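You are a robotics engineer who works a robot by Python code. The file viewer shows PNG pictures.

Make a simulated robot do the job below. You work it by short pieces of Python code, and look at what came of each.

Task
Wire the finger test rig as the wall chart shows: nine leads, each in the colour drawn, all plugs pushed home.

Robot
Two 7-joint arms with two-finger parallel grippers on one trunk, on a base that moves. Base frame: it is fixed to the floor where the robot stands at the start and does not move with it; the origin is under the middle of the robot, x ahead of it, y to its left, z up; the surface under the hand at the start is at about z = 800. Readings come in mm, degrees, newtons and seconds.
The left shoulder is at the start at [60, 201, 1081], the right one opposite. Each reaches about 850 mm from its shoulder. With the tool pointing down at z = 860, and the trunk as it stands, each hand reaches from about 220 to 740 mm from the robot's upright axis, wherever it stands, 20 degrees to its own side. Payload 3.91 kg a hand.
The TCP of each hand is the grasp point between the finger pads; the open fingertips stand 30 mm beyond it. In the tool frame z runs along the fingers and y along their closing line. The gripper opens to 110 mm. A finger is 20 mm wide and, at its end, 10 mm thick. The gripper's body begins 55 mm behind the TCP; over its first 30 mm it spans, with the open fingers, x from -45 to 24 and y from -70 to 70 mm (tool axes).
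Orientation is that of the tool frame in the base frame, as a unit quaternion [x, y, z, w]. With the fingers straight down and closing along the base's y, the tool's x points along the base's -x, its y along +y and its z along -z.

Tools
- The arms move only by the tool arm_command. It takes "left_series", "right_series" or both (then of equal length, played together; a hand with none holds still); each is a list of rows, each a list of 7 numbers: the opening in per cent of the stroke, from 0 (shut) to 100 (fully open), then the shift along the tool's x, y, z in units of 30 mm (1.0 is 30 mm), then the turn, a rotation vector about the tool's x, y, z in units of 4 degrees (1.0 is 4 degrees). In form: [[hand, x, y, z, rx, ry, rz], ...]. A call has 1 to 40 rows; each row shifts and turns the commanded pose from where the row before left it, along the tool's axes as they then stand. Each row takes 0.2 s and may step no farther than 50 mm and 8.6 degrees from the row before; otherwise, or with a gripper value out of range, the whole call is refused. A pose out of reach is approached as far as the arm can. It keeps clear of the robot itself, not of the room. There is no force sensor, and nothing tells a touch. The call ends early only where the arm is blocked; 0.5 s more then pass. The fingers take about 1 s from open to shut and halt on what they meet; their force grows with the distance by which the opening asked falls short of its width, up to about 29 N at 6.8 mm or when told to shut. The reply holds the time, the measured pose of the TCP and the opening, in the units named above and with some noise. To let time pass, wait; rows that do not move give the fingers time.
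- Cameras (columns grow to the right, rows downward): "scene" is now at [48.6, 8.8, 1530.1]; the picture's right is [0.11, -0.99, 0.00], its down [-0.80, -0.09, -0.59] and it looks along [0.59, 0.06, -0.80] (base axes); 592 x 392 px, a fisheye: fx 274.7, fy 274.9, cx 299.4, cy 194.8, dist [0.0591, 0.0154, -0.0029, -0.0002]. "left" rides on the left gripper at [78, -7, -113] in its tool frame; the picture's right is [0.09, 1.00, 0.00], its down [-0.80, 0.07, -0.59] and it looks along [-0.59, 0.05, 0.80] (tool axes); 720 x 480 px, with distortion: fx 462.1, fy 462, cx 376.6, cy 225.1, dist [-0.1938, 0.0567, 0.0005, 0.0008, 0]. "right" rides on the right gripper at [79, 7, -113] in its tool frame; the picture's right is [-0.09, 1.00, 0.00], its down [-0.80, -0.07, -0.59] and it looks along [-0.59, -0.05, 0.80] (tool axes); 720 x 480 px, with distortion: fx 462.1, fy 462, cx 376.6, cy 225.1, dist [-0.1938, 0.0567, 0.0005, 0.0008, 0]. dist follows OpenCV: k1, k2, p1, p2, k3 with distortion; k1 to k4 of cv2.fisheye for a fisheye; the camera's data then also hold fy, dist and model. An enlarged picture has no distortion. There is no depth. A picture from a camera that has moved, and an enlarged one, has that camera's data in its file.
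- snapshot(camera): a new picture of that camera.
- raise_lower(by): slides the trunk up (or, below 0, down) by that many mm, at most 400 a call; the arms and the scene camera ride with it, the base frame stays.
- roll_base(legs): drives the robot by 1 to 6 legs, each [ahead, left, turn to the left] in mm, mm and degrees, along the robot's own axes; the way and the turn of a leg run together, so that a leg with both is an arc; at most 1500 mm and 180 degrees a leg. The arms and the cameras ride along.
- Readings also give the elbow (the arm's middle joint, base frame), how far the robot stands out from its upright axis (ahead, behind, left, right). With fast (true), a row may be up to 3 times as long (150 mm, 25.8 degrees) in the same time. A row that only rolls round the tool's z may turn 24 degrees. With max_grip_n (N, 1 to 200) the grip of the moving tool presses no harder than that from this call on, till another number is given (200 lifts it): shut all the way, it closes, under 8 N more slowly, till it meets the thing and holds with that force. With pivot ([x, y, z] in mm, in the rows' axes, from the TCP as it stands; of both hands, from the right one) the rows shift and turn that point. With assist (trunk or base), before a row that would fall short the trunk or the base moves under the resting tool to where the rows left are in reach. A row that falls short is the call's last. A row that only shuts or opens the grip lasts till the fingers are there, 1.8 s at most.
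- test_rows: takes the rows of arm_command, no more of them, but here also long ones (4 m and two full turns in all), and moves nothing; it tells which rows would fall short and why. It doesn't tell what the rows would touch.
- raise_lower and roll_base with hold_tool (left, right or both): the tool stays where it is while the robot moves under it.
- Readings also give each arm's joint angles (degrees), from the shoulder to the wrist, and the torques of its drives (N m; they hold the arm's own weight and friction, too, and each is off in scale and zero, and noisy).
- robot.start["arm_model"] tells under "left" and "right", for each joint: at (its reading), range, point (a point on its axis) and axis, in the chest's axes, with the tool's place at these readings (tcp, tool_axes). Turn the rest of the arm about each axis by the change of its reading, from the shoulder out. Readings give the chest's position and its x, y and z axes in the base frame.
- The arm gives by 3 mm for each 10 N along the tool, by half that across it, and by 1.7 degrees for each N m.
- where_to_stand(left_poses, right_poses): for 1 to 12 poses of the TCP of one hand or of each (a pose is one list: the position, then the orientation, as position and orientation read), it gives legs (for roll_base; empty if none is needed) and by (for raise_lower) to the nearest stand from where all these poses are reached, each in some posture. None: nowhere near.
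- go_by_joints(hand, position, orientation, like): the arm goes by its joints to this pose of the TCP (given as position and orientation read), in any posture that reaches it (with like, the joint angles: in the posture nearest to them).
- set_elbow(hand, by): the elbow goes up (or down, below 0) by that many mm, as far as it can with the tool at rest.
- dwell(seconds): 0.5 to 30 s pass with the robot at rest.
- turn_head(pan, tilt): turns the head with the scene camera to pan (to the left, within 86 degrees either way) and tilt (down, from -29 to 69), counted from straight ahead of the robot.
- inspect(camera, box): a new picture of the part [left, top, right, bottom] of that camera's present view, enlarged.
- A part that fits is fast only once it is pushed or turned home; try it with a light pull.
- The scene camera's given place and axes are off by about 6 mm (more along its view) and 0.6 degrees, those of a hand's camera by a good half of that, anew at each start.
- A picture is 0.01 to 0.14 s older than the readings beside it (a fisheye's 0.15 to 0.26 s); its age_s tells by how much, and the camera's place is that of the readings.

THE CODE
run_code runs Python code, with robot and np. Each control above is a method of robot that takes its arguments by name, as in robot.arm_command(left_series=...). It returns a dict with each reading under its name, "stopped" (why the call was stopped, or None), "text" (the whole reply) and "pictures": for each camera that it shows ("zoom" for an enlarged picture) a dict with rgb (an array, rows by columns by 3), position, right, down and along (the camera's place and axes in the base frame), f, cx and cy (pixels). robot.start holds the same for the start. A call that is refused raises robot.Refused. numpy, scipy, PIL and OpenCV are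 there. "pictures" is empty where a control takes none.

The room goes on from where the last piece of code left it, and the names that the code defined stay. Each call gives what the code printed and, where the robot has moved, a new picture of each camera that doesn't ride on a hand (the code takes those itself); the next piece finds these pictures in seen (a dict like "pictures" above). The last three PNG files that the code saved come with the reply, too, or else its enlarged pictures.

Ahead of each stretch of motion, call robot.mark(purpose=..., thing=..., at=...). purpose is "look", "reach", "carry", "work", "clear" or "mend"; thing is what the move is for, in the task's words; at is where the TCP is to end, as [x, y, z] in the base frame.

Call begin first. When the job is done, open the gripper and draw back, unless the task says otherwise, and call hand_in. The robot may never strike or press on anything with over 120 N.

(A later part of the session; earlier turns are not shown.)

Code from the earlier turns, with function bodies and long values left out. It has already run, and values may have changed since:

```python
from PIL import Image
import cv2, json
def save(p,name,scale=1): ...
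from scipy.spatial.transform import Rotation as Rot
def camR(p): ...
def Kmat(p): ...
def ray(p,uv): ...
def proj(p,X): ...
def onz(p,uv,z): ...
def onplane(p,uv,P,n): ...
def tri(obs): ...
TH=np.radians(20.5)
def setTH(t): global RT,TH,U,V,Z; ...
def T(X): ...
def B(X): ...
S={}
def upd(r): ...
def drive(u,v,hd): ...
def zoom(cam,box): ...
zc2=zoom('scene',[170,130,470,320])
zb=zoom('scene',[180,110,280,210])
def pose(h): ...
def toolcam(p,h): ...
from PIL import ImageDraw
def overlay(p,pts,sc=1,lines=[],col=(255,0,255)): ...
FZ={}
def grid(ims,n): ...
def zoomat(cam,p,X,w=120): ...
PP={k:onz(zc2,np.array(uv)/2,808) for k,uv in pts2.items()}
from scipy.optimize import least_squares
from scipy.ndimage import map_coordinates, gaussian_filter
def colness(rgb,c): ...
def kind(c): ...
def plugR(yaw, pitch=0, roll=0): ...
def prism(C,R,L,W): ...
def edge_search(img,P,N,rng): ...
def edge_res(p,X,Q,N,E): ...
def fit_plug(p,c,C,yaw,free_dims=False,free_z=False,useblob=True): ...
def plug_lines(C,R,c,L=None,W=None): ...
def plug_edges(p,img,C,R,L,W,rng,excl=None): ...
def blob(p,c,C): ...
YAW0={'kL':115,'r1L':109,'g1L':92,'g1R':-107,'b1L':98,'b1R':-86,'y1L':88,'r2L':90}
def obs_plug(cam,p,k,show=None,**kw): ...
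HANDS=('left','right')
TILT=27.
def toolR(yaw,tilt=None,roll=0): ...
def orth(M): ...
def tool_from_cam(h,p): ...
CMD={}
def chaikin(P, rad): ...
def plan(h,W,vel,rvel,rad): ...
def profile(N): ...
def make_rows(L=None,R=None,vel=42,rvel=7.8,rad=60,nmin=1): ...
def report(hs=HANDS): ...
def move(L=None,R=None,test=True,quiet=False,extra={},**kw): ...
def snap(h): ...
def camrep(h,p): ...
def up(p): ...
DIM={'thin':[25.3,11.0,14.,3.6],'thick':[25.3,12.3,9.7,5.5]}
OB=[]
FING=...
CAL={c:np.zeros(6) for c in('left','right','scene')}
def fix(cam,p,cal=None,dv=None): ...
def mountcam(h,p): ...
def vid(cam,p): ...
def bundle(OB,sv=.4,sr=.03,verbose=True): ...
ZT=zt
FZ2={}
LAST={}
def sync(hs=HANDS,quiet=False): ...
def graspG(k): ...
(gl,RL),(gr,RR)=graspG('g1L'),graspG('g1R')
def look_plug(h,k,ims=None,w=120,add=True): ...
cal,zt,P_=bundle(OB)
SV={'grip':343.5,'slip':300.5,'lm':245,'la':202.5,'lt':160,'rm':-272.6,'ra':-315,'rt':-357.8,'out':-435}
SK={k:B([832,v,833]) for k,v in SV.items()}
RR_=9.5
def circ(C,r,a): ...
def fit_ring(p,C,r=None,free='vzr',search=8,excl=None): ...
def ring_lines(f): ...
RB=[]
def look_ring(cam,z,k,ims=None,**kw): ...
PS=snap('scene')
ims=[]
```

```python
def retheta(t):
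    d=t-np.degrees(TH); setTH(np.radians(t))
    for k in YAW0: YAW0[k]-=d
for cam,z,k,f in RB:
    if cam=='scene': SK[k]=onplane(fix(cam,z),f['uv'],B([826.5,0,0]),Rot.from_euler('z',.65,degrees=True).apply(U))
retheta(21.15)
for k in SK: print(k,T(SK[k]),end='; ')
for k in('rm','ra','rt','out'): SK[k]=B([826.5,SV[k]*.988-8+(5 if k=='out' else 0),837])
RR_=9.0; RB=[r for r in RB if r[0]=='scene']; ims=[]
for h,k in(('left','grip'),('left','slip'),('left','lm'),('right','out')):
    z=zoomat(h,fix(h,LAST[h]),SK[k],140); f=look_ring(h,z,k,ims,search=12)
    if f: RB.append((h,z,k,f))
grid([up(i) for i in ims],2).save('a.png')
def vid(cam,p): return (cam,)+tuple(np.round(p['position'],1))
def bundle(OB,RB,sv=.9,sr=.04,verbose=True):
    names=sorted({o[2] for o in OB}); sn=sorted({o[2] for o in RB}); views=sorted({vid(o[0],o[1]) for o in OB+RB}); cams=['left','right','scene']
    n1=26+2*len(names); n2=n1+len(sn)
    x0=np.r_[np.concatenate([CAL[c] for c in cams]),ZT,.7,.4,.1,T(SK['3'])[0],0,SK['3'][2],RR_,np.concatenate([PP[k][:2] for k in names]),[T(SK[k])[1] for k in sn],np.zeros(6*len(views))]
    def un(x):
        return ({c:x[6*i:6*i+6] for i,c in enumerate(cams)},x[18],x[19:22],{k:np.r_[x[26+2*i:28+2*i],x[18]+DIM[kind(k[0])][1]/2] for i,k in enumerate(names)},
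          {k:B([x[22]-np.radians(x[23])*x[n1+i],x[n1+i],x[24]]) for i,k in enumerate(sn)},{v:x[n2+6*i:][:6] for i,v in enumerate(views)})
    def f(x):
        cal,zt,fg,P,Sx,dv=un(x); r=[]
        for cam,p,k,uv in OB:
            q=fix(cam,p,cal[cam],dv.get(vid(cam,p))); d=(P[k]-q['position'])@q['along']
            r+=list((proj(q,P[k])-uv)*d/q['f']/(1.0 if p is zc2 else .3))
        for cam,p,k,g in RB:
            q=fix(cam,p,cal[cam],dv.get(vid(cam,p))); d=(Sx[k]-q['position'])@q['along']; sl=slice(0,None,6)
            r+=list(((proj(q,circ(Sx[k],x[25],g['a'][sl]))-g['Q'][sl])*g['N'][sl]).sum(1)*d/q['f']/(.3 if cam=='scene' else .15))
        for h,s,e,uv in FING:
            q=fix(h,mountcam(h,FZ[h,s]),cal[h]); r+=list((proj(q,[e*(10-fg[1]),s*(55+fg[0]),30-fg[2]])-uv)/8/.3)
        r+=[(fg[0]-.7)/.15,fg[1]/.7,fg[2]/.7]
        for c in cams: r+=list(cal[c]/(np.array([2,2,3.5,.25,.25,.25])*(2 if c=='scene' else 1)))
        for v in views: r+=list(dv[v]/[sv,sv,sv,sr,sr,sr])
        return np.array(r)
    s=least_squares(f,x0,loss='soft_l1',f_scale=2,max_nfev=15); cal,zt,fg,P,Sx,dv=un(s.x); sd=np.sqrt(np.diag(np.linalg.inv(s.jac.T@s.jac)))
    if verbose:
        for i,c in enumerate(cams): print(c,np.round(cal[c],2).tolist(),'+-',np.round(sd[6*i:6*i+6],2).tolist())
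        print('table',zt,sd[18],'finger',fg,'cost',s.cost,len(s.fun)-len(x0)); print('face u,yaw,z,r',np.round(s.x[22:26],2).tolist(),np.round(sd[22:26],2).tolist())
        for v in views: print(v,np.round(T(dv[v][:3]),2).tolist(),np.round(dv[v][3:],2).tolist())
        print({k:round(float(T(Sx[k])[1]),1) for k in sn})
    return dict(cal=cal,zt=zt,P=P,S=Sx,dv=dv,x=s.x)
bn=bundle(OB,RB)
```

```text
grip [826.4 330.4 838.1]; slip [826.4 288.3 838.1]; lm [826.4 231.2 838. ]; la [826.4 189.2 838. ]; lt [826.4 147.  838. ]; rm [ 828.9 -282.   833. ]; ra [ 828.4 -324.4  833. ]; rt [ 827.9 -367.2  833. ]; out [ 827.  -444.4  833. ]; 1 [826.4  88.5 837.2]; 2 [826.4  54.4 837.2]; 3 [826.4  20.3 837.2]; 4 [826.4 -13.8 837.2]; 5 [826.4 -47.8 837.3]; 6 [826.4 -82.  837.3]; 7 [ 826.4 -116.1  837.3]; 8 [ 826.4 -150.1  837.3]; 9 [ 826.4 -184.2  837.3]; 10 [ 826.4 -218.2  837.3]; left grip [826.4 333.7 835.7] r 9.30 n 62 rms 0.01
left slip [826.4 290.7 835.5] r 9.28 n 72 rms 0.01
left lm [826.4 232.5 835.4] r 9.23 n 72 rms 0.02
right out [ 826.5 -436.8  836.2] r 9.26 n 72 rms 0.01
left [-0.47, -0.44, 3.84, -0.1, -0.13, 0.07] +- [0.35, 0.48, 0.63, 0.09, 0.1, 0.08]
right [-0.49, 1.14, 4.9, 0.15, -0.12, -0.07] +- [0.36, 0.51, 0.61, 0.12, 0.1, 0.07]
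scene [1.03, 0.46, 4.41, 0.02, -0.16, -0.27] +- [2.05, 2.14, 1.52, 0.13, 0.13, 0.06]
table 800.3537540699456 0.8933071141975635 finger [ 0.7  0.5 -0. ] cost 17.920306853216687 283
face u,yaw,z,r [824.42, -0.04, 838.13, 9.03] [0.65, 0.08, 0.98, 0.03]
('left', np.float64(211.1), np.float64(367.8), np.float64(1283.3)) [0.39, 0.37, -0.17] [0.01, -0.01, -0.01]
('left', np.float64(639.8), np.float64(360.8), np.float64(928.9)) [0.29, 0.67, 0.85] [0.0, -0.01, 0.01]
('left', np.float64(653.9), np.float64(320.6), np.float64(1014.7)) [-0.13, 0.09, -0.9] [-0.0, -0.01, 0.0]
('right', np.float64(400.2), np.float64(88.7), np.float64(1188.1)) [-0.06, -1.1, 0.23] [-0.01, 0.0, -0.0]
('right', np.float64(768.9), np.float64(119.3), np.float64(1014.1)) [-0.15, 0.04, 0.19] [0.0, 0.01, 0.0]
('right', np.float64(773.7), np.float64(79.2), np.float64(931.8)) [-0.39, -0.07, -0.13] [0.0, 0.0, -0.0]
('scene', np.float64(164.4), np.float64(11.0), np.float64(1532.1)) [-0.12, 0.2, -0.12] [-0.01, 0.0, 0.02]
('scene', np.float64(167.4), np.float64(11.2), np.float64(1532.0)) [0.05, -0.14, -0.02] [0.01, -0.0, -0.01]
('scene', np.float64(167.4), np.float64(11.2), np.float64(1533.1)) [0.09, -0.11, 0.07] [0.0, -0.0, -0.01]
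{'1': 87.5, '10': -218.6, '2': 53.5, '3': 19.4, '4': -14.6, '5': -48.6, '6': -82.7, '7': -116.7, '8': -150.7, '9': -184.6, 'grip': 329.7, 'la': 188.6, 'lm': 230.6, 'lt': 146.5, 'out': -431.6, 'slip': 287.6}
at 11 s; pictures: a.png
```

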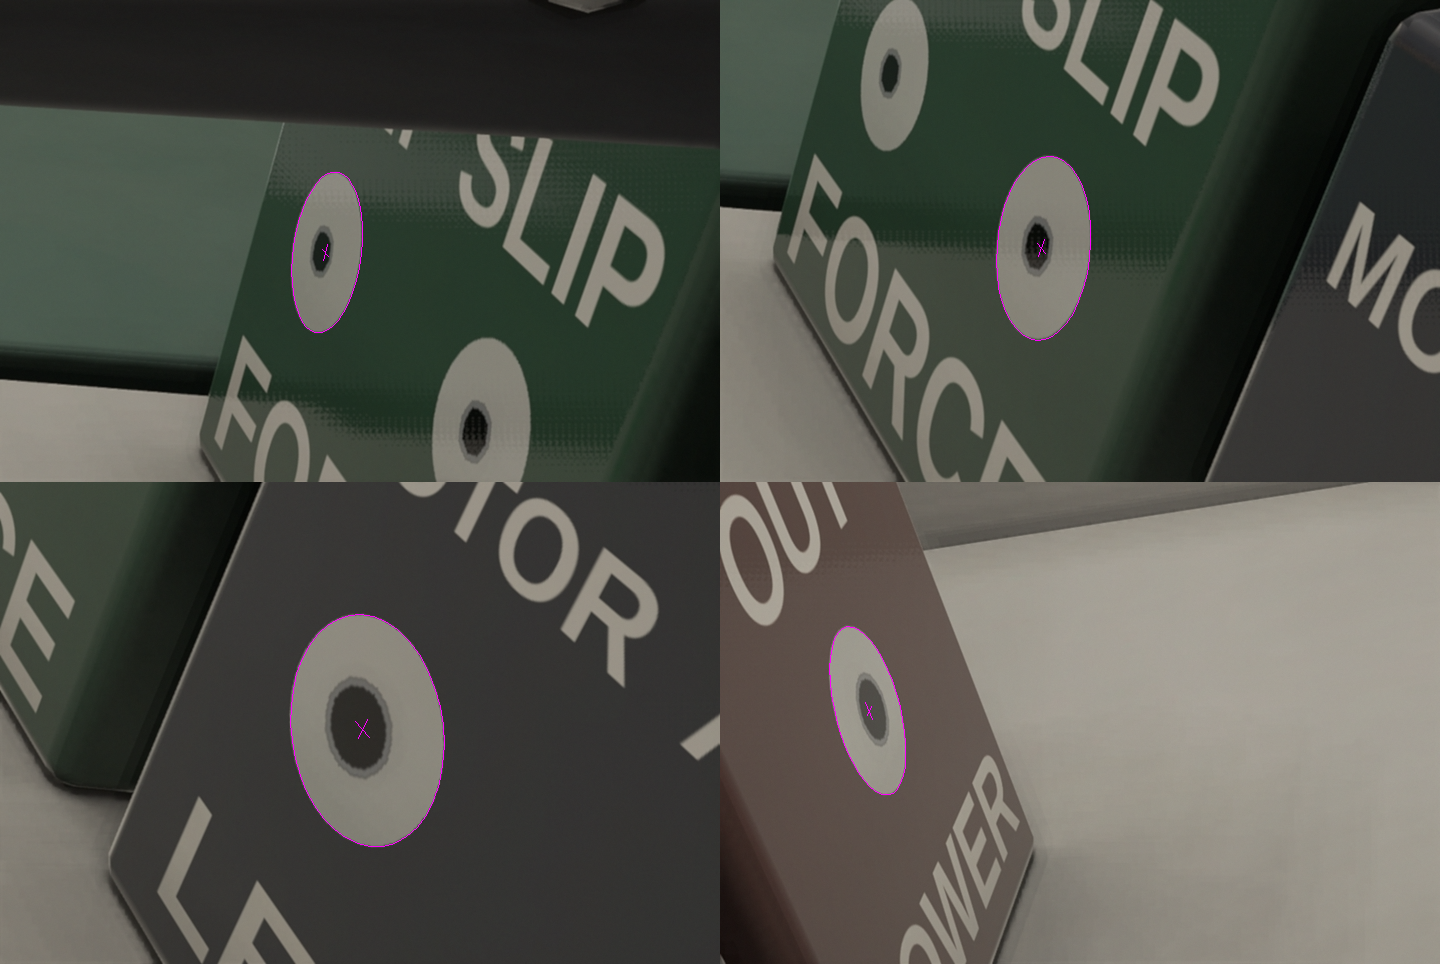

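```python
CAL.update(bn['cal']); ZT=800.25; PP.update(bn['P']); RR_=9.02
SV=dict(grip=329.6,slip=287.6,lm=230.5,la=188.5,lt=146.5,rm=-277.6,ra=-319.6,rt=-361.6,out=-431.6); SV.update({str(i+1):87.4-34*i for i in range(10)})
SK={k:B([824.4,v,838.15]) for k,v in SV.items()}
for h in HANDS: CMD[h][0]=CMD[h][0]+bn['dv'][vid(h,LAST[h])][:3]
(gl,RL),(gr,RR)=graspG('g1L'),graspG('g1R'); print(T(gl),T(gr))
move([(gl,RL,22)],[(gr,RR,22)],vel=14)
sync()
def ztool(h,Xt,w=130):  # zoom about a point given in tool axes; returns raw picture
    return zoomat(h,fix(h,mountcam(h,LAST[h])),Xt,w)
ims=[]
for h,k in(('left','g1L'),('right','g1R')):
    z=zoomat(h,fix(h,LAST[h]),PP[k],150); q=fix(h,z); f=fit_plug(q,'g',PP[k],YAW0[k],free_z=True,useblob=False)
    print(h,'plug rel G (f,l,up)',(f['C']-CMD[h][0])@plugR(YAW0[k]),f['yaw']-YAW0[k],f['rms'],f['n'])
    ims.append(up(overlay(q,[],1,plug_lines(f['C'],plugR(f['yaw']),'g'))))
grid(ims,2).save('a.png')
```

```text
[716.4 255.5 805.8] [ 697.5 -348.1  805.8]
rows 4 t 12.3
left G [714.9 254.4 805. ] err [-1.5 -1.1 -0.7] rot [ 0.3  0.2 -0.2] w 22.0 elbow [ 452.  180. 1183.] j [-13, 76, -10, 50, -42, 66, 113]
right G [ 697.7 -348.4  804.2] err [ 0.2 -0.3 -1.6] rot [-0.2  0.1 -0.2] w 21.9 elbow [ 503. -206. 1230.] j [-5, 64, -33, 71, -20, 55, 120]
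left cam-derived err [-0.2  0.6  0.5] [0.35, 0.24, -0.07]
right cam-derived err [ 0.3  1.1 -1. ] [-0.1, -0.0, -0.06]
left plug rel G (f,l,up) [ 7.1 -0.  -3.9] -0.2560565630203513 0.08773874425384881 80
right plug rel G (f,l,up) [ 7.6 -1.  -2.6] -0.3221176947101583 0.09817748946798147 81
at 12 s; pictures: scene, a.png
```

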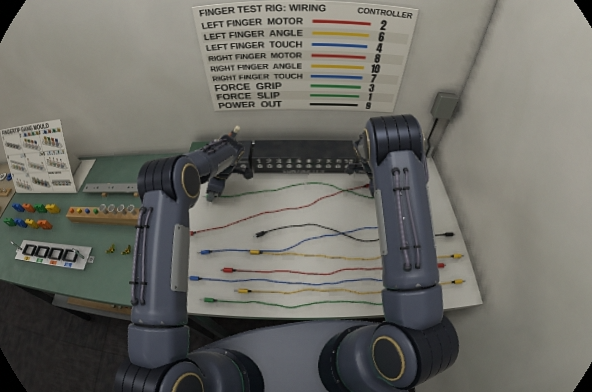

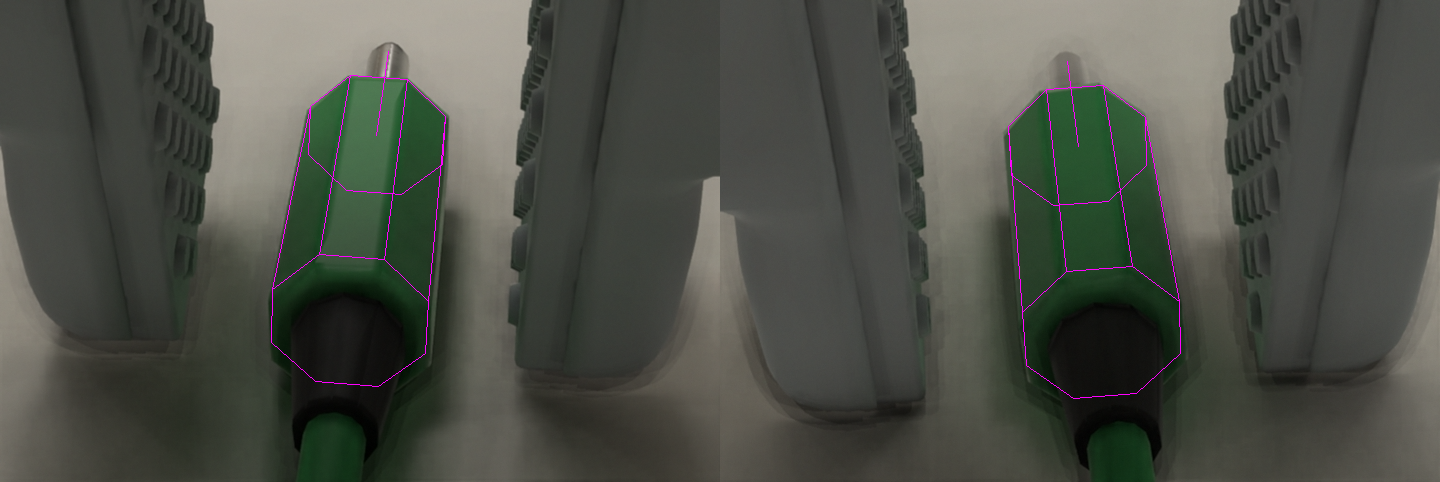

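```python
def grip(hs,o,extra={}):
    r=upd(robot.arm_command(**{h+'_series':[[o/1.1,0,0,0,0,0,0]] for h in hs},**extra))
    for h in hs: CMD[h][2]=o
    print('t',r['t'],r['stopped'],{h:S[h+'_gripper_width'] for h in hs})
grip(HANDS,0)
sync()
def edge_grad(rgb,P,N,rng,sc):
    # strongest colour step along the normal, weighted toward the prediction
    s=np.arange(-rng-3,rng+3.01,.5); Q=P[:,None]+N[:,None]*s[None,:,None]; Tn=np.c_[-N[:,1],N[:,0]]
    v=sum(np.stack([map_coordinates(rgb[...,c],[Q[...,1]+t*Tn[:,1:2],Q[...,0]+t*Tn[:,0:1]],order=1,mode='nearest') for c in range(3)],-1) for t in(-2,0,2))/3
    g=np.linalg.norm(v[:,4:]-v[:,:-4],axis=2); ss=s[2:-2]; j=np.argmax((g*np.exp(-.5*(ss/rng)**2))[:,1:-1],axis=1)+1; i=np.arange(len(P))
    a,b,c=g[i,j-1],g[i,j],g[i,j+1]; t=ss[j]+.5*np.clip(.5*(a-c)/np.minimum(a-2*b+c,-1e-6),-1,1)
    q=P+N*t[:,None]; ok=(b>4)&(q[:,0]>3)&(q[:,1]>3)&(q[:,0]<rgb.shape[1]-4)&(q[:,1]<rgb.shape[0]-4)
    return q,ok
ZH={}
ims=[]
for h in HANDS:
    ZH[h]=ztool(h,[0,0,30],120); ims.append(up(ZH[h]).resize((1080,723),Image.LANCZOS))
grid(ims,1).save('a.png')
```

```text
t 13.1 None {'left': 10.7, 'right': 10.8}
left cam-derived err [-0.6 -2.8  0.4] [-0.1, -0.3, 0.03]
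right cam-derived err [-0.   0.1  0. ] [0.01, 0.04, 0.0]
at 13 s; pictures: scene, a.png
```

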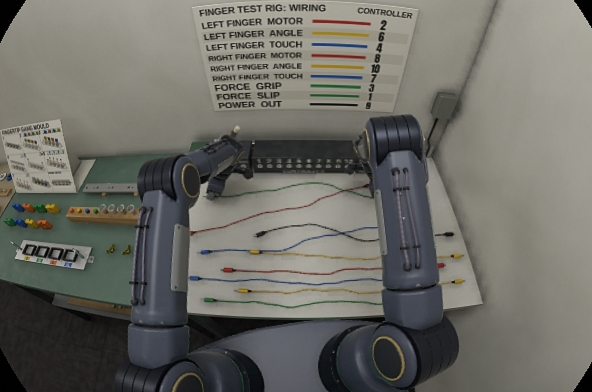

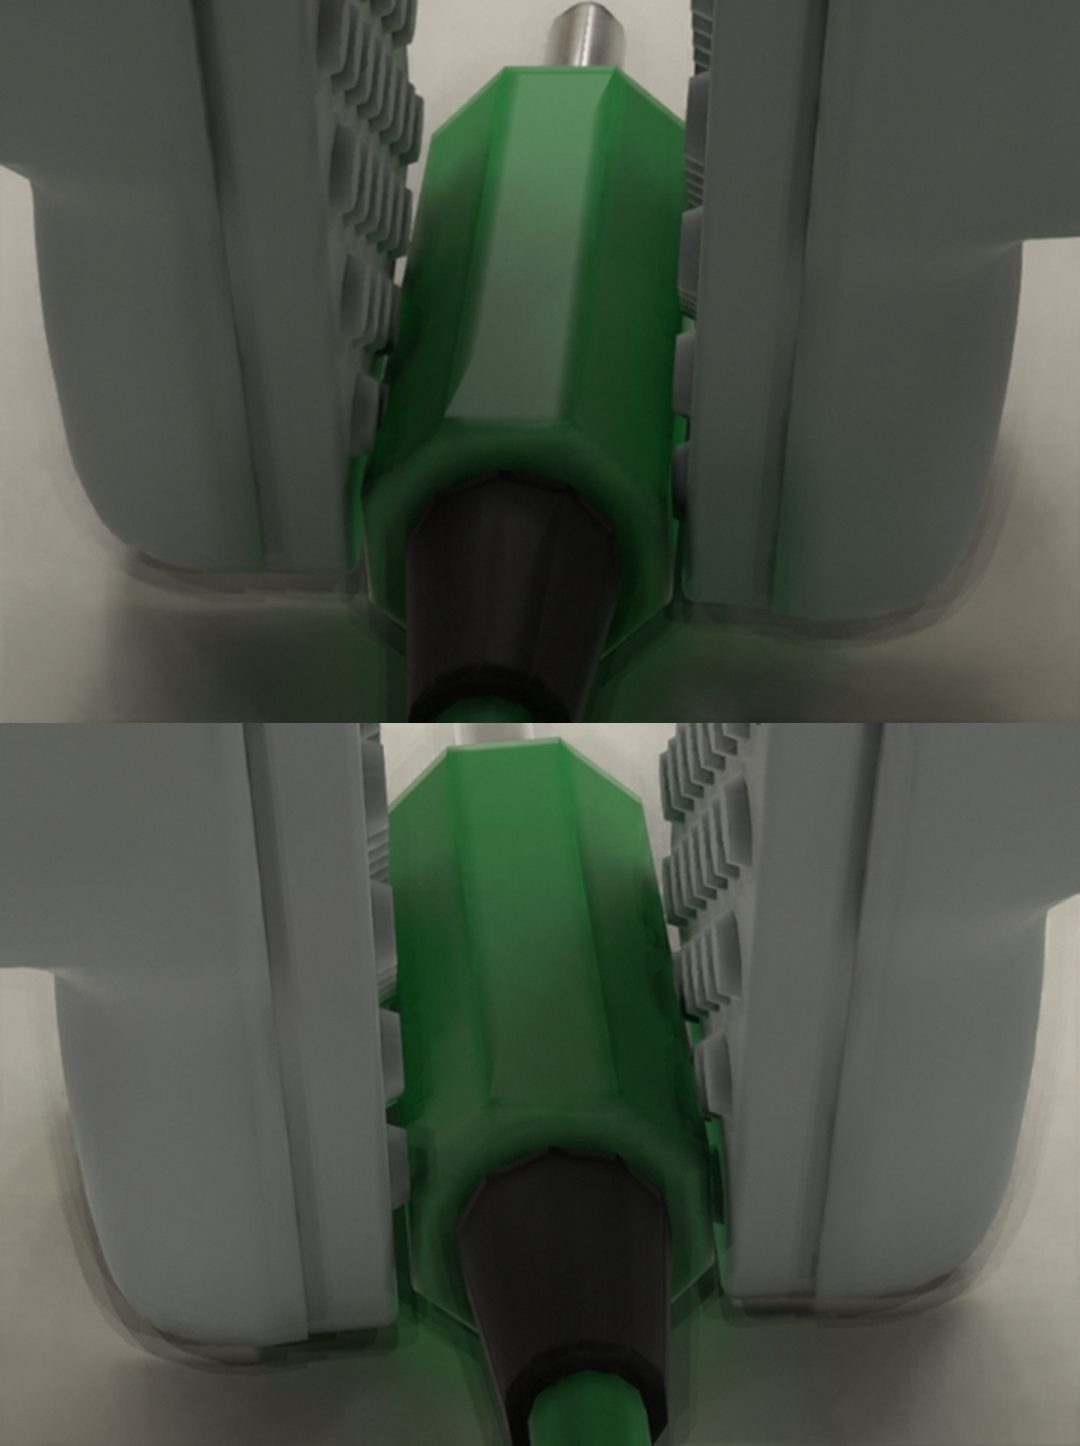

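```python
PM={'thin':dict(W=11.,Lr=26.,rs=3.7,pl=14.,rp=1.8),'thick':dict(W=12.4,Lr=26.,rs=4.1,pl=9.7,rp=2.75)}
def plug_curves(m,cam,inhand=False):
    # curves in plug axes (origin: centre of the front face); cam = camera place in these axes
    a=np.radians(22.5+45*np.arange(4)); r=m['W']/2/np.cos(np.radians(22.5)); ring=np.c_[np.zeros(4),r*np.cos(a),r*np.sin(a)]; C=[]
    for i in range(3): C.append(('front',ring[i]+np.linspace(.15,.85,10)[:,None]*(ring[i+1]-ring[i])))
    for i in(0,3): C.append(('side',ring[i]+np.linspace(-.6,-9 if inhand else -22,14)[:,None]*[1,0,0]))
    b=np.radians(np.linspace(25,155,16)); C.append(('rear',np.c_[np.full(16,-m['Lr']),m['rs']*np.cos(b),m['rs']*np.sin(b)]))
    # pin end: outline of a ball
    c=np.array([m['pl']-m['rp'],0,0]); d=c-cam; d/=np.linalg.norm(d); e1=np.cross([0,0,1.],d); e1/=np.linalg.norm(e1); e2=np.cross(d,e1)
    b=np.radians(np.linspace(0,180,13) if m['pl']>12 else np.linspace(60,120,7)); C.append(('pin',c+m['rp']*(np.outer(np.cos(b),e1)+np.outer(np.sin(b),e2))))
    return C
def fit_fine(p,c,F,R0,free,m=None,prior={},inhand=False,use=('front','side','rear','pin'),rngs=(1.2,.6,.3,.2),x0=None):
    # F: front-face centre, R0: plug axes; params: shift f,l,u along R0; yaw,pitch,roll; dims
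    m=dict(m or PM[kind(c)]); x=dict(f=0.,l=0.,u=0.,yaw=0.,pitch=0.,roll=0.,**m); x.update(x0 or {}); rgb=gaussian_filter(p['rgb'].astype(float),(.7,.7,0))
    def geo(x):
        R=R0@Rot.from_euler('ZYX',[x['yaw'],-x['pitch'],x['roll']],degrees=True).as_matrix(); O=F+R0@[x['f'],x['l'],x['u']]
        return O,R,[(n,proj(p,X@R.T+O)) for n,X in plug_curves(x,(p['position']-O)@R,inhand) if n in use]
    sc=p['f']/((F-p['position'])@p['along'])
    for rng in rngs:
        O,R,cs=geo(x); P=np.concatenate([q for n,q in cs]); t=np.concatenate([np.gradient(q,axis=0) for n,q in cs]); N=np.c_[t[:,1],-t[:,0]]; N/=np.linalg.norm(N,axis=1)[:,None]
        wt=np.concatenate([np.full(len(q),{'pin':.4,'rear':.6}.get(n,1)) for n,q in cs])
        Q,ok=edge_grad(rgb,P,N,rng*sc,sc)
        def f(y):
            z=dict(x);z.update(zip(free,y)); P=np.concatenate([q for n,q in geo(z)[2]])
            r=(((P-Q)*N).sum(1)*wt)[ok]/sc/.05; k=max(1,rng*4)
            r=np.sign(r)*k*np.sqrt(np.log1p((r/k)**2))
            return np.r_[r,[(z[a]-v)/s for a,(v,s) in prior.items()]]
        s=least_squares(f,[x[a] for a in free]); x.update(zip(free,s.x))
    O,R,cs=geo(x); sd=np.sqrt(np.diag(np.linalg.pinv(s.jac.T@s.jac)))
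    return dict(x=x,F=O,R=R,cs=cs,Q=Q[ok],rms=float(np.median(abs(s.fun))*.05),sd=dict(zip(free,sd)),tip=O+R[:,0]*x['pl'])
def show_fine(p,f,sc=1.5):
    im=Image.fromarray(p['rgb']); im=im.resize((int(im.width*sc),int(im.height*sc)),Image.LANCZOS); d=ImageDraw.Draw(im)
    for n,q in f['cs']: d.line([tuple((a+.5)*sc-.5) for a in q],fill=(255,0,255))
    for a in f['Q']:
        u,v=(a+.5)*sc-.5; d.ellipse([u-1,v-1,u+1,v+1],fill=(255,255,0))
    return im
def fmt(f,ks): return ' '.join('%s %.2f'%(k,f['x'][k]) for k in ks)+' rms %.3f'%f['rms']
ims=[]
for cam,z,k,uv in OB:
    if k in('g1L','g1R') and cam!='scene' and z['position'][2]<1100:
        q=fix(cam,z,None,bn['dv'][vid(cam,z)]); R0=plugR(YAW0[k])
        f=fit_fine(q,'g',PP[k]+R0[:,0]*12.65,R0,['f','l','yaw','roll','W','Lr','rs','pl','rp']); print(k,z['position'][2],fmt(f,['f','l','yaw','roll','W','Lr','rs','pl','rp']))
        ims.append(up(show_fine(q,f,1)))
grid(ims,2).save('a.png')
```

```text
g1L 1014.7 f -0.52 l -0.26 yaw -0.10 roll -1.45 W 11.16 Lr 26.14 rs 5.22 pl 14.34 rp 1.08 rms 0.016
g1R 1014.1 f -0.37 l -0.15 yaw -0.11 roll -4.97 W 11.09 Lr 25.78 rs 3.87 pl 14.14 rp 1.55 rms 0.016
g1L 928.9 f -0.53 l -0.29 yaw 0.01 roll -0.93 W 11.27 Lr 25.38 rs 4.59 pl 14.05 rp 1.60 rms 0.022
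g1R 931.8 f -0.38 l -0.14 yaw -0.05 roll -4.68 W 11.04 Lr 25.67 rs 3.89 pl 14.30 rp 1.47 rms 0.016
at 13 s; pictures: a.png
```

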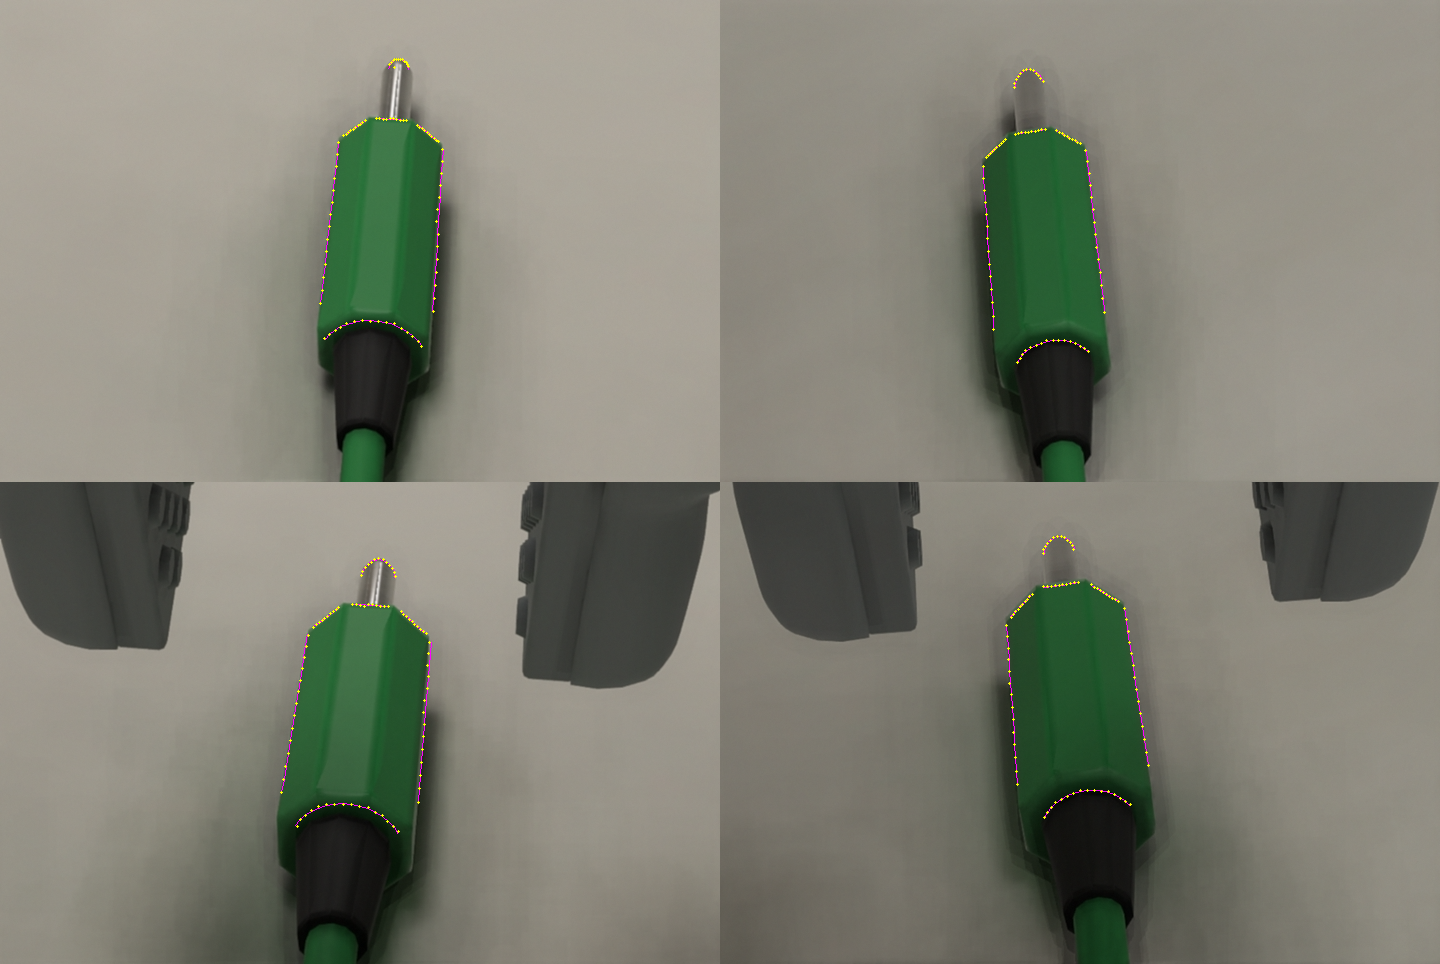

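```python
PM['thin'].update(W=11.1,Lr=35.5,rs=2.2,pl=14.2,rp=1.5)
for cam,z,k,uv in OB:
    if k in('g1L','g1R') and cam!='scene' and z['position'][2]<1100:
        q=fix(cam,z,None,bn['dv'][vid(cam,z)]); R0=plugR(YAW0[k])
        f=fit_fine(q,'g',PP[k]+R0[:,0]*12.2,R0,['f','l','yaw','roll','Lr','rs','pl'],rngs=(.7,.4,.2)); print(k,z['position'][2],fmt(f,['f','l','yaw','roll','W','Lr','rs','pl','rp']))
for cam,z,k,uv in OB:
    if k=='r1L' and cam!='scene':
        q=fix(cam,z,None,bn['dv'][vid(cam,z)]); R0=plugR(YAW0[k]); PM['thick'].update(Lr=35.5,rs=2.6,rp=2.4)
        f=fit_fine(q,'r',PP[k]+R0[:,0]*12.2,R0,['f','l','yaw','roll','W','Lr','rs','pl'],rngs=(.7,.4,.2)); print(k,z['position'][2],fmt(f,['f','l','yaw','roll','W','Lr','rs','pl','rp']))
t_=np.radians(TILT); RN=toolR(0).T@plugR(0)   # plug axes in tool axes
GT=np.array([0,0,30.])
def inhand(h,c,ims=None,z=None,prior=None,x0=None,rngs=(2,1.2,.6,.3,.2)):
    z=z or ztool(h,[0,0,30],150); q=fix(h,mountcam(h,z))
    pr=dict(u=(0,2),l=(0,.5),yaw=(0,1.5),pitch=(0,3),roll=(0,4)); pr.update(prior or {})
    f=fit_fine(q,c,GT+RN[:,0]*12.7,RN,['f','l','u','yaw','pitch','roll'],prior=pr,inhand=True,x0=x0,rngs=rngs)
    print(h,fmt(f,['f','l','u','yaw','pitch','roll']),'sd u %.2f'%f['sd']['u'],'tip',np.round((f['tip']-GT)@RN,2).tolist())
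    if ims is not None: ims.append(up(show_fine(q,f,1)))
    return f
ims=[]; IH={h:inhand(h,'g',ims) for h in HANDS}; grid(ims,2).save('a.png')
```

```text
g1L 1014.7 f -0.03 l -0.26 yaw -0.22 roll -1.67 W 11.10 Lr 35.98 rs 1.98 pl 14.02 rp 1.50 rms 0.011
g1R 1014.1 f 0.07 l -0.15 yaw -0.14 roll -4.94 W 11.10 Lr 35.80 rs 1.98 pl 14.19 rp 1.50 rms 0.014
g1L 928.9 f 0.08 l -0.28 yaw -0.24 roll -2.08 W 11.10 Lr 36.12 rs 1.97 pl 14.00 rp 1.50 rms 0.012
g1R 931.8 f 0.01 l -0.14 yaw -0.05 roll -5.00 W 11.10 Lr 35.64 rs 1.97 pl 14.34 rp 1.50 rms 0.023
r1L 1283.3 f 0.79 l -0.17 yaw -0.12 roll -7.82 W 12.22 Lr 36.24 rs 2.05 pl 7.64 rp 2.40 rms 0.022
r1L 1014.7 f -0.28 l -0.28 yaw -0.04 roll -3.21 W 12.92 Lr 36.10 rs 2.90 pl 9.76 rp 2.40 rms 0.014
r1L 928.9 f -0.04 l -0.35 yaw 0.18 roll -3.95 W 13.18 Lr 37.14 rs 2.67 pl 10.29 rp 2.40 rms 0.027
left f -4.61 l -0.37 u 2.50 yaw 0.23 pitch -1.36 roll -3.01 rms 0.033 sd u 0.21 tip [22.29, -0.31, 2.16]
right f 7.30 l -0.17 u -2.01 yaw 0.32 pitch 3.10 roll 5.68 rms 0.026 sd u 0.22 tip [34.18, -0.09, -1.24]
at 13 s; pictures: a.png
```

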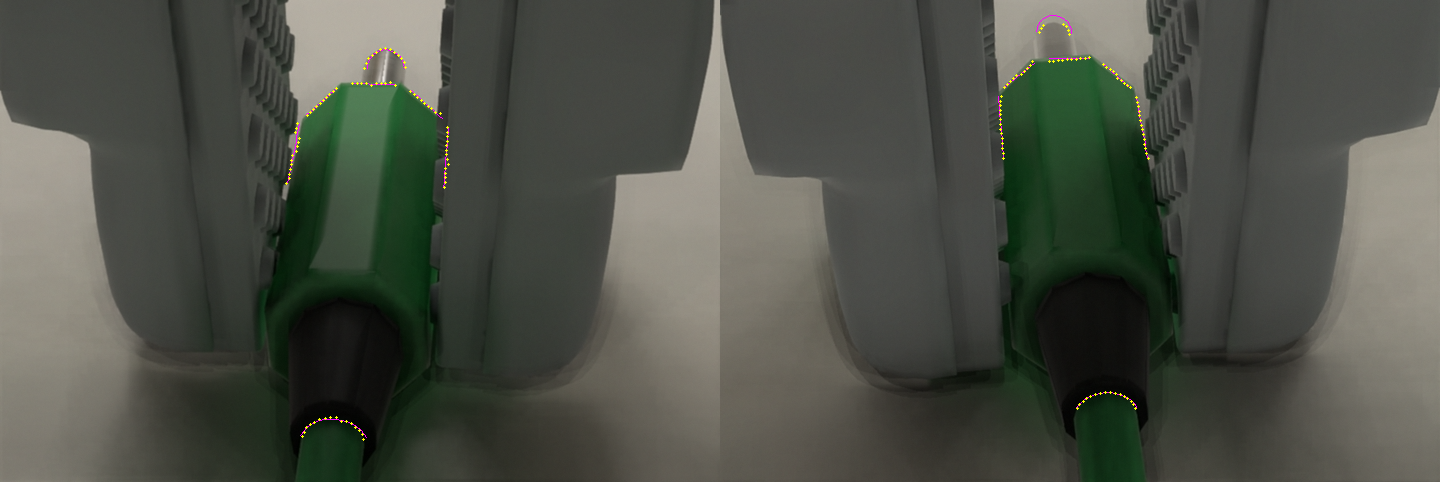

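```python
PM['thin'].update(Lr=36.,rs=1.98,pl=14.05); PM['thick'].update(W=12.93,Lr=36.,rs=2.7,pl=9.9,rp=2.4); DIM['thick'][1]=12.9; DIM['thin'][1]=11.1
def inhand(h,c,ims=None,z=None,prior=None,x0=None,rngs=(2,1.2,.6,.3,.2),use=('front','rear','pin'),inh=True):
    z=z or ztool(h,[0,0,30],150); q=fix(h,mountcam(h,z))
    pr=dict(u=(0,2),l=(0,.5),yaw=(0,1.5),pitch=(0,3),roll=(0,4)); pr.update(prior or {})
    f=fit_fine(q,c,GT+RN[:,0]*12.7,RN,['f','l','u','yaw','pitch','roll'],prior=pr,inhand=inh,x0=x0,rngs=rngs,use=use); f['z']=z
    print(h,fmt(f,['f','l','u','yaw','pitch','roll']),'sd u %.2f'%f['sd']['u'],'tip',np.round((f['tip']-GT)@RN,2).tolist())
    if ims is not None: ims.append(up(show_fine(q,f,1)))
    return f
ims=[]; IH={h:inhand(h,'g',ims,prior=dict(pitch=(0,.05))) for h in HANDS}; grid(ims,2).save('a.png')
for h in HANDS: print(T(CMD[h][0])); 
report()
```

```text
left f 1.92 l -0.03 u -1.20 yaw 0.05 pitch -0.01 roll -4.93 rms 0.011 sd u 0.11 tip [28.67, -0.02, -1.2]
right f 1.72 l 0.09 u 1.13 yaw 0.21 pitch -0.01 roll -1.49 rms 0.015 sd u 0.11 tip [28.47, 0.14, 1.13]
[715.6 253.3 806.7]
[ 697.8 -346.9  804.8]
left G [715.  253.9 805.3] err [-0.6  0.6 -1.3] rot [0.  0.2 0. ] w 10.7 elbow [ 454.  178. 1182.] j [-13, 76, -10, 50, -42, 66, 113]
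right G [ 697.7 -348.4  804.2] err [-0.1 -1.5 -0.6] rot [-0.1  0.1 -0. ] w 10.8 elbow [ 503. -212. 1232.] j [-4, 64, -33, 71, -20, 55, 119]
at 13 s; pictures: a.png
```

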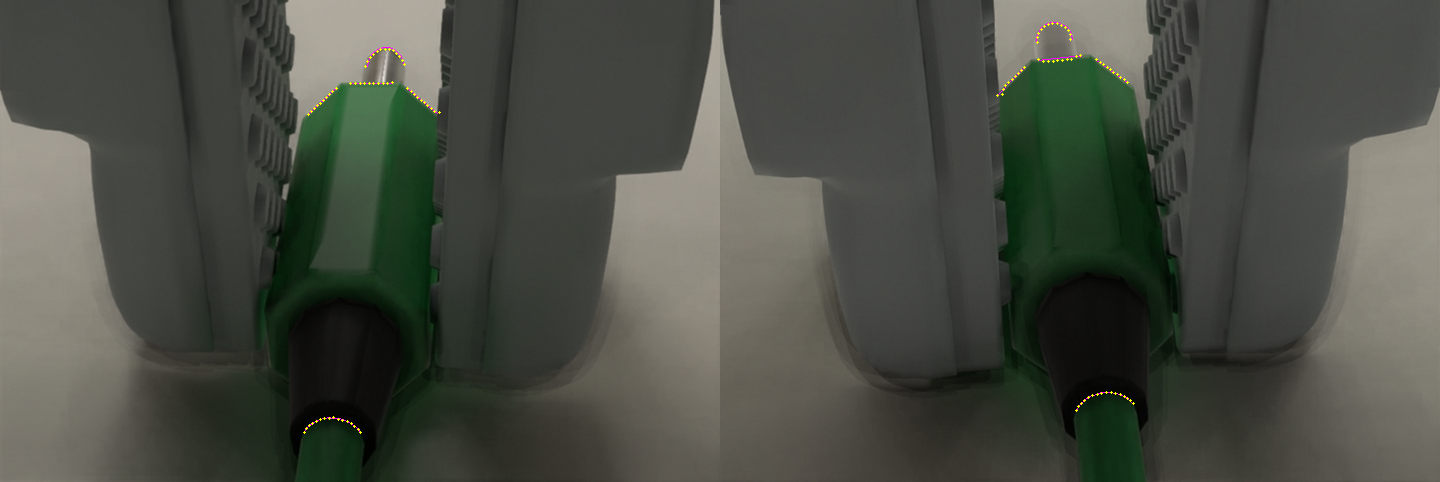

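```python
_plan=plan
def make_rows(L=None,R=None,vel=42,rvel=7.8,rad=60,nmin=1,joint=True):
    Wd={h:w for h,w in(('left',L),('right',R)) if w}; pl_={h:plan(h,w,vel,rvel,rad) for h,w in Wd.items()}
    if joint and L and R and len(L)==len(R):
        c=np.r_[0,np.cumsum(np.maximum(np.diff(pl_['left']['c']),np.diff(pl_['right']['c'])))]; pl_['left']['c']=pl_['right']['c']=c
    cost=max(p['c'][-1] for p in pl_.values()); N=nmin
    while profile(N)[1]<cost: N+=1
    fr=profile(N)[0]; rows={};new={}; TR.clear()
    for h,p in pl_.items():
        G0,R0,_=CMD[h]; P0=G0-30*R0[:,2]; rr=[]; TR[h]=[]
        for f in fr:
            x=np.interp(f*p['c'][-1],p['c'],np.arange(len(p['c']))); i=min(int(x),len(p['c'])-2); t=x-i
            G=p['G'][i]*(1-t)+p['G'][i+1]*t; Rm=(p['R'][i]*Rot.from_rotvec((p['R'][i].inv()*p['R'][i+1]).as_rotvec()*t)).as_matrix(); o=p['O'][i]*(1-t)+p['O'][i+1]*t
            P=G-30*Rm[:,2]; TR[h].append((G,Rm))
            rr.append([float(np.clip(o/1.1,0,100))]+((P-P0)@R0/30).tolist()+(np.degrees(Rot.from_matrix(R0.T@Rm).as_rotvec())/4).tolist()); P0,R0=P,Rm
        rows[h+'_series']=rr; new[h]=[G,Rm,float(Wd[h][-1][2])]
    return rows,new
TR={}
def W_(u,v,z,yaw,o=0): return (B([u,v,z]),toolR(yaw),o)
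TIP={}
def settip(h,f): TIP[h]=(f['tip']-GT,f['R'])   # pin tip from fingertip centre, and plug axes, in tool axes
def pre(h,k,gap,dz=0,o=0,R=None):
    R=toolR(0) if R is None else R
    return (SK[k]-U*gap+Z*dz-R@TIP[h][0],R,o)
def span():
    return [round(float(np.linalg.norm(a[0]-b[0]))) for a,b in zip(TR['left'],TR['right'])]
IH['left']=inhand('left','g',prior=dict(pitch=(0,.5),u=(-.9,.05)),z=IH['left']['z'])
for h in HANDS: settip(h,IH[h])
Lw=[W_(710,240,890,85),W_(660,300,990,20),W_(735,329,885,0),pre('left','grip',15)]
Rw=[W_(695,-315,890,-98),W_(660,-50,990,-25),W_(735,19,885,0),pre('right','3',15)]
rows,_=make_rows(Lw,Rw); print(len(rows['left_series']),span())
robot.mark(purpose='carry',thing='green lead to FORCE GRIP and controller 3',at=(Lw[-1][0]-30*Lw[-1][1][:,2]).tolist())
move(Lw,Rw); sync()
grid([up(LAST['left']),up(LAST['right'])],2).save('a.png')
def zpair(h,w=170): return ztool(h,GT+RN[:,0]*18,w)
ZZ={h:zpair(h) for h in HANDS}; grid([up(ZZ[h]) for h in HANDS],2).save('b.png')
```

```text
left f 1.37 l -0.06 u -0.90 yaw 0.06 pitch -0.23 roll -4.92 rms 0.012 sd u 0.05 tip [28.12, -0.04, -0.95]
19 [593, 578, 556, 539, 523, 501, 478, 456, 435, 413, 391, 373, 359, 338, 326, 316, 311, 310, 310]
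rows 19 t 18.1
left G [784.4 329.7 837. ] err [ 3.1  0.1 -2.1] rot [-0.2  0.1  0.1] w 10.7 elbow [ 395.  346. 1184.] j [17, 65, 21, 58, -47, 37, 6]
right G [780.   16.9 836.4] err [-0.9 -2.4 -0.6] rot [ 0.1 -0.2 -0.1] w 10.8 elbow [ 475. -128. 1248.] j [-20, 66, -9, 70, -46, 32, 61]
left cam-derived err [ 2.4  0.4 -0.3] [-0.28, 0.04, 0.16]
right cam-derived err [-0.6 -0.4  0.9] [0.04, -0.19, -0.13]
at 18 s; pictures: scene, a.png, b.png
```

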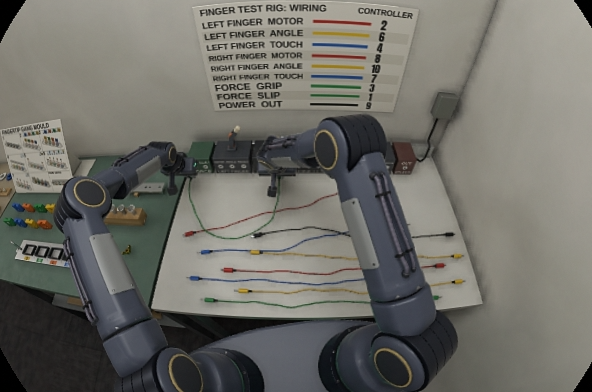

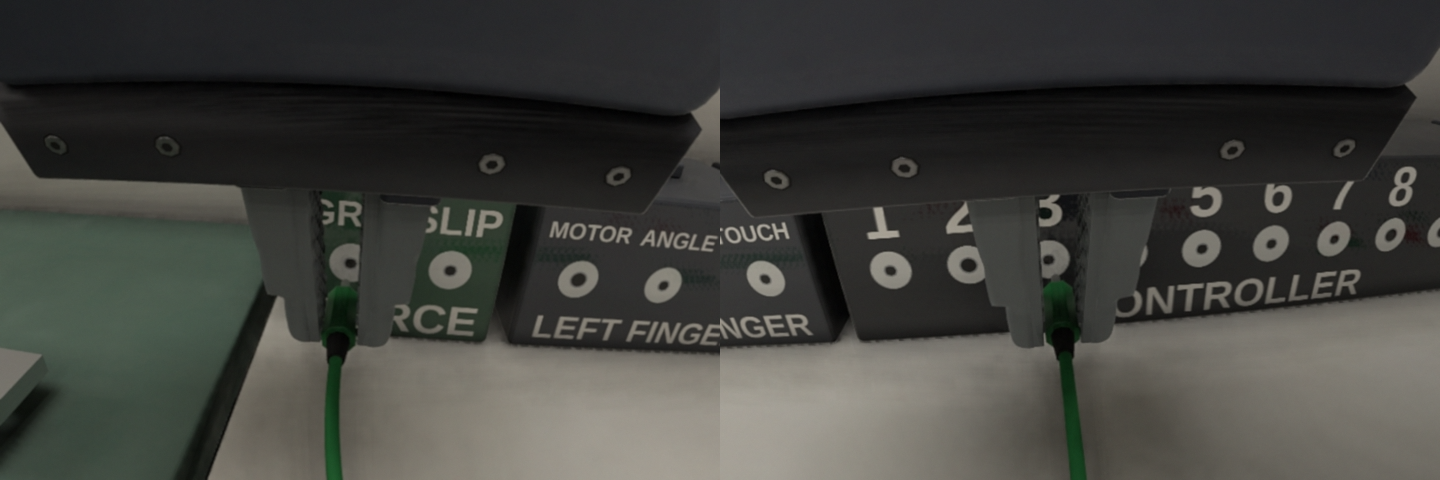

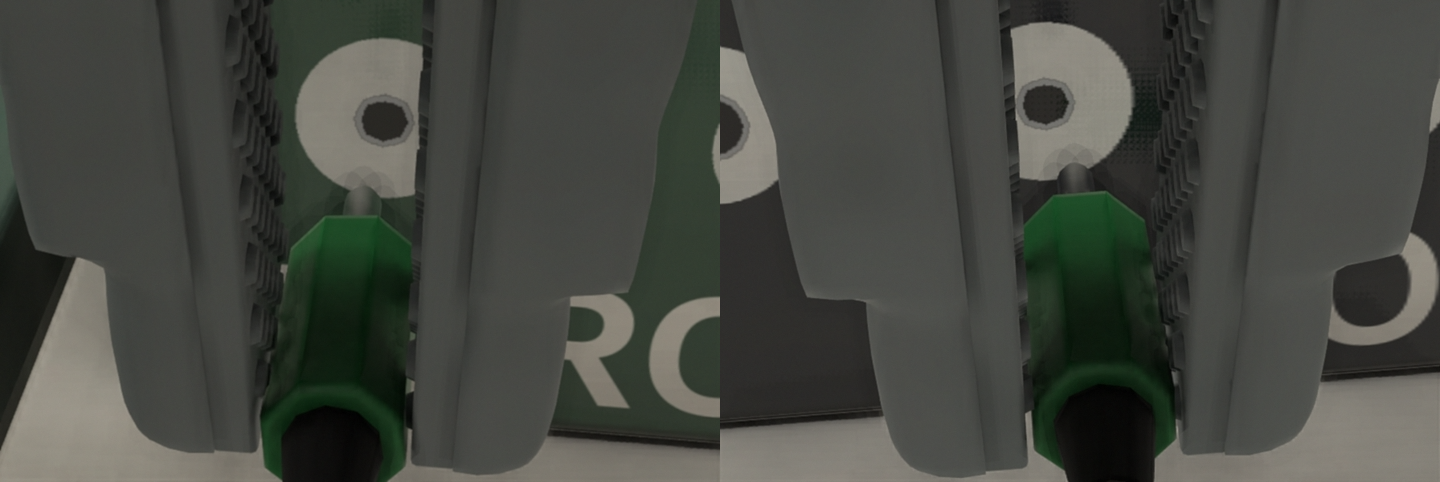

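```python
import itertools
def handmask(h,z):
    q=fix(h,mountcam(h,z)); m=np.zeros(z['rgb'].shape[:2],np.uint8); w=S[h+'_gripper_width']/2
    boxes=[([-10.5,10.5],[s*(w-.3),s*(w+11.5)],[0,31]) for s in(1,-1)]+[([-11.5,11.5],[s*(w-.3),s*(w+18.5)],[-55,13]) for s in(1,-1)]+[([-45,25],[-80,80],[-70,-54])]
    for b in boxes:
        uv=proj(q,np.array(list(itertools.product(*b)))); cv2.fillConvexPoly(m,cv2.convexHull(np.clip(uv,-2e4,2e4).astype(np.int32)),1)
    return m
def locate(h,k,ims=None,nmax=5,held=True,verbose=True):
    p=fix(h,LAST[h]); ks=sorted(SK,key=lambda a:abs(SV[a]-SV[k])); obs=[]; sh=np.zeros(3)
    for a in ks[:9]:
        u,v=proj(p,SK[a])
        if not(25<u<695 and 20<v<300) or abs(SV[a]-SV[k])>150: continue
        z=zoomat(h,p,SK[a],120); q=fix(h,z); m=handmask(h,z)
        if held:
            qt=fix(h,mountcam(h,z)); tp,Rp=TIP[h]; X=np.r_[prism(GT+tp-Rp[:,0]*26,Rp,27,14),prism(GT+tp-Rp[:,0]*6,Rp,14,7)]
            cv2.fillConvexPoly(m,cv2.convexHull(proj(qt,X).astype(np.int32)),1)
        cu=proj(q,circ(SK[a],RR_,np.linspace(0,6.28,36))).astype(int); cu=np.clip(cu,0,[m.shape[1]-1,m.shape[0]-1])
        if (m[cu[:,1],cu[:,0]]==0).mean()<.4: continue
        ex=lambda t:m[int(np.clip(t[1],0,m.shape[0]-1)),int(np.clip(t[0],0,m.shape[1]-1))]>0
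        f=fit_ring(q,SK[a],free='vz',search=4.5,excl=ex)
        if f is None or f['n']<18 or f['rms']>.2: continue
        obs.append((z,a,f))
        if len(obs)>=nmax: break
    def res(x):
        r=[]
        for z,a,g in obs:
            q=fix(h,z,None,x); d=(SK[a]-q['position'])@q['along']
            r+=list(((proj(q,circ(SK[a],RR_,g['a']))-g['Q'])*g['N']).sum(1)*d/q['f']/(.1 if a==k else .2))
        return np.r_[r,x[:3]/2,x[3:]/.15]
    s=least_squares(res,np.zeros(6),loss='soft_l1'); dv=s.x; sd=np.sqrt(np.diag(np.linalg.inv(s.jac.T@s.jac)))
    q=fix(h,LAST[h],None,dv); qm=fix(h,mountcam(h,LAST[h])); R=camR(q)@orth(camR(qm)).T; P=q['position']-R@qm['position']
    G=P+30*R[:,2]
    if verbose: print(h,k,'rings',[(a,f['n']) for z,a,f in obs],'dv',np.round(T(dv[:3]),2).tolist(),np.round(T(dv[3:]),2).tolist(),'rms %.2f'%np.median(abs(s.fun)),'sd %.2f'%np.linalg.norm(sd[:3]))
    LOC[h]=dict(G=G,R=R,dv=dv,obs=obs)
    if obs: CMD[h][0]=G; CMD[h][1]=R
    return obs
LOC={}
def tiperr(h,k):
    G,R,_=CMD[h]; e=T(G+R@TIP[h][0]-SK[k]); ax=T(R@TIP[h][1][:,0])
    print(h,k,'tip from socket (u,v,z)',np.round(e,2).tolist(),'yaw %.1f pitch %.1f'%(np.degrees(np.arctan2(ax[1],ax[0])),np.degrees(np.arcsin(ax[2])))); return e
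ims=[]
for h,k in(('left','grip'),('right','3')):
    x=IH[h]['x']; f=inhand(h,'g',ims,prior=dict(u=(x['u'],.05)),x0={a:x[a] for a in('f','l','u','yaw','pitch','roll')},rngs=(1,.5,.3,.2),use=('front','rear')); settip(h,f)
    RB+=[(h,z,a,g) for z,a,g in locate(h,k)]; tiperr(h,k)
grid(ims,2).save('a.png')
```

```text
left f 1.30 l 0.09 u -0.90 yaw 0.46 pitch -0.20 roll -4.96 rms 0.003 sd u 0.05 tip [28.05, 0.2, -0.95]
left grip rings [('grip', 31), ('slip', 55), ('lm', 72), ('la', 72)] dv [-0.63, 0.55, -0.89] [0.0, -0.08, -0.1] rms 0.16 sd 0.55
left grip tip from socket (u,v,z) [-13.17, 1.04, -1.03] yaw 0.5 pitch -0.2
right f 1.82 l -0.08 u 1.13 yaw -0.28 pitch 0.14 roll -0.71 rms 0.003 sd u 0.05 tip [28.57, -0.15, 1.17]
right 3 rings [('3', 29), ('1', 72), ('5', 72), ('6', 72), ('lt', 72)] dv [-0.92, -1.27, 0.02] [-0.02, -0.02, 0.04] rms 0.14 sd 0.44
right 3 tip from socket (u,v,z) [-16.36, -1.92, 1.1] yaw -0.4 pitch 0.4
at 18 s; pictures: a.png
```

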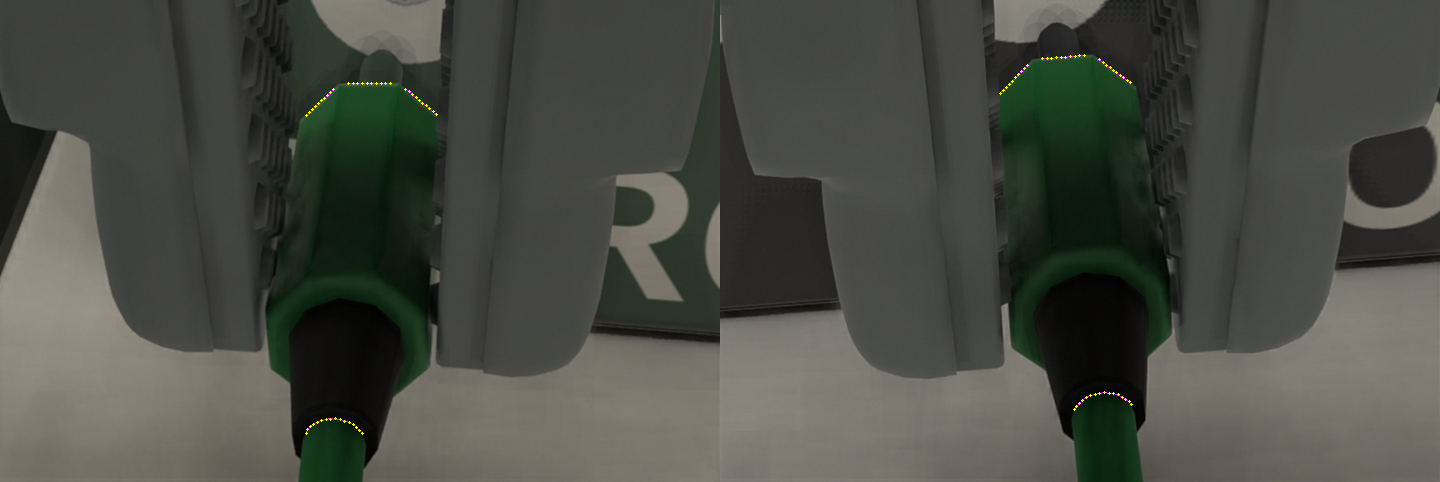

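```python
move([pre('left','grip',2)],[pre('right','3',2)],vel=8); sync()
def check(jobs,name='a.png'):
    ims=[]
    for h,k in jobs:
        locate(h,k); tiperr(h,k); z=zpair(h,130); q=fix(h,z,None,LOC[h]['dv'])
        G,R,_=CMD[h]; tp=G+R@TIP[h][0]
        ims.append(up(overlay(q,[tp],1,[circ(SK[k],RR_,np.linspace(0,6.28,40))])))
    grid(ims,2).save(name)
check([('left','grip'),('right','3')])
PS=snap('scene'); grid([Image.fromarray(zoomat('scene',PS,SK[k]-U*30,60)['rgb']) for k in('grip','3')],2).save('b.png')
```

```text
rows 2 t 19.0
left G [793.3 328.3 838.3] err [-1.1 -1.1 -0.8] rot [0.3 0.1 0.1] w 10.7 elbow [ 404.  340. 1183.] j [16, 66, 21, 54, -46, 38, 5]
right G [794.4  18.7 836.3] err [ 0.6 -0.9 -0.7] rot [-0.1 -0.2  0.3] w 10.8 elbow [ 487. -131. 1238.] j [-19, 68, -7, 66, -45, 34, 58]
left cam-derived err [ 0.3 -1.5 -1.1] [0.28, 0.2, 0.07]
right cam-derived err [ 1.   2.5 -0.1] [0.09, -0.14, 0.33]
left grip rings [('slip', 59), ('lm', 72), ('la', 72)] dv [-1.0, 1.29, 0.1] [-0.1, -0.14, -0.01] rms 0.14 sd 0.71
left grip tip from socket (u,v,z) [-2.46, -0.32, -0.75] yaw 0.5 pitch -0.3
right 3 rings [('1', 72), ('5', 72), ('6', 72), ('lt', 72), ('7', 72)] dv [-0.92, -2.01, 0.12] [-0.17, 0.01, 0.03] rms 0.13 sd 0.42
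right 3 tip from socket (u,v,z) [-1.94, 0.47, 0.07] yaw 0.1 pitch 0.3
at 19 s; pictures: scene, a.png, b.png
```

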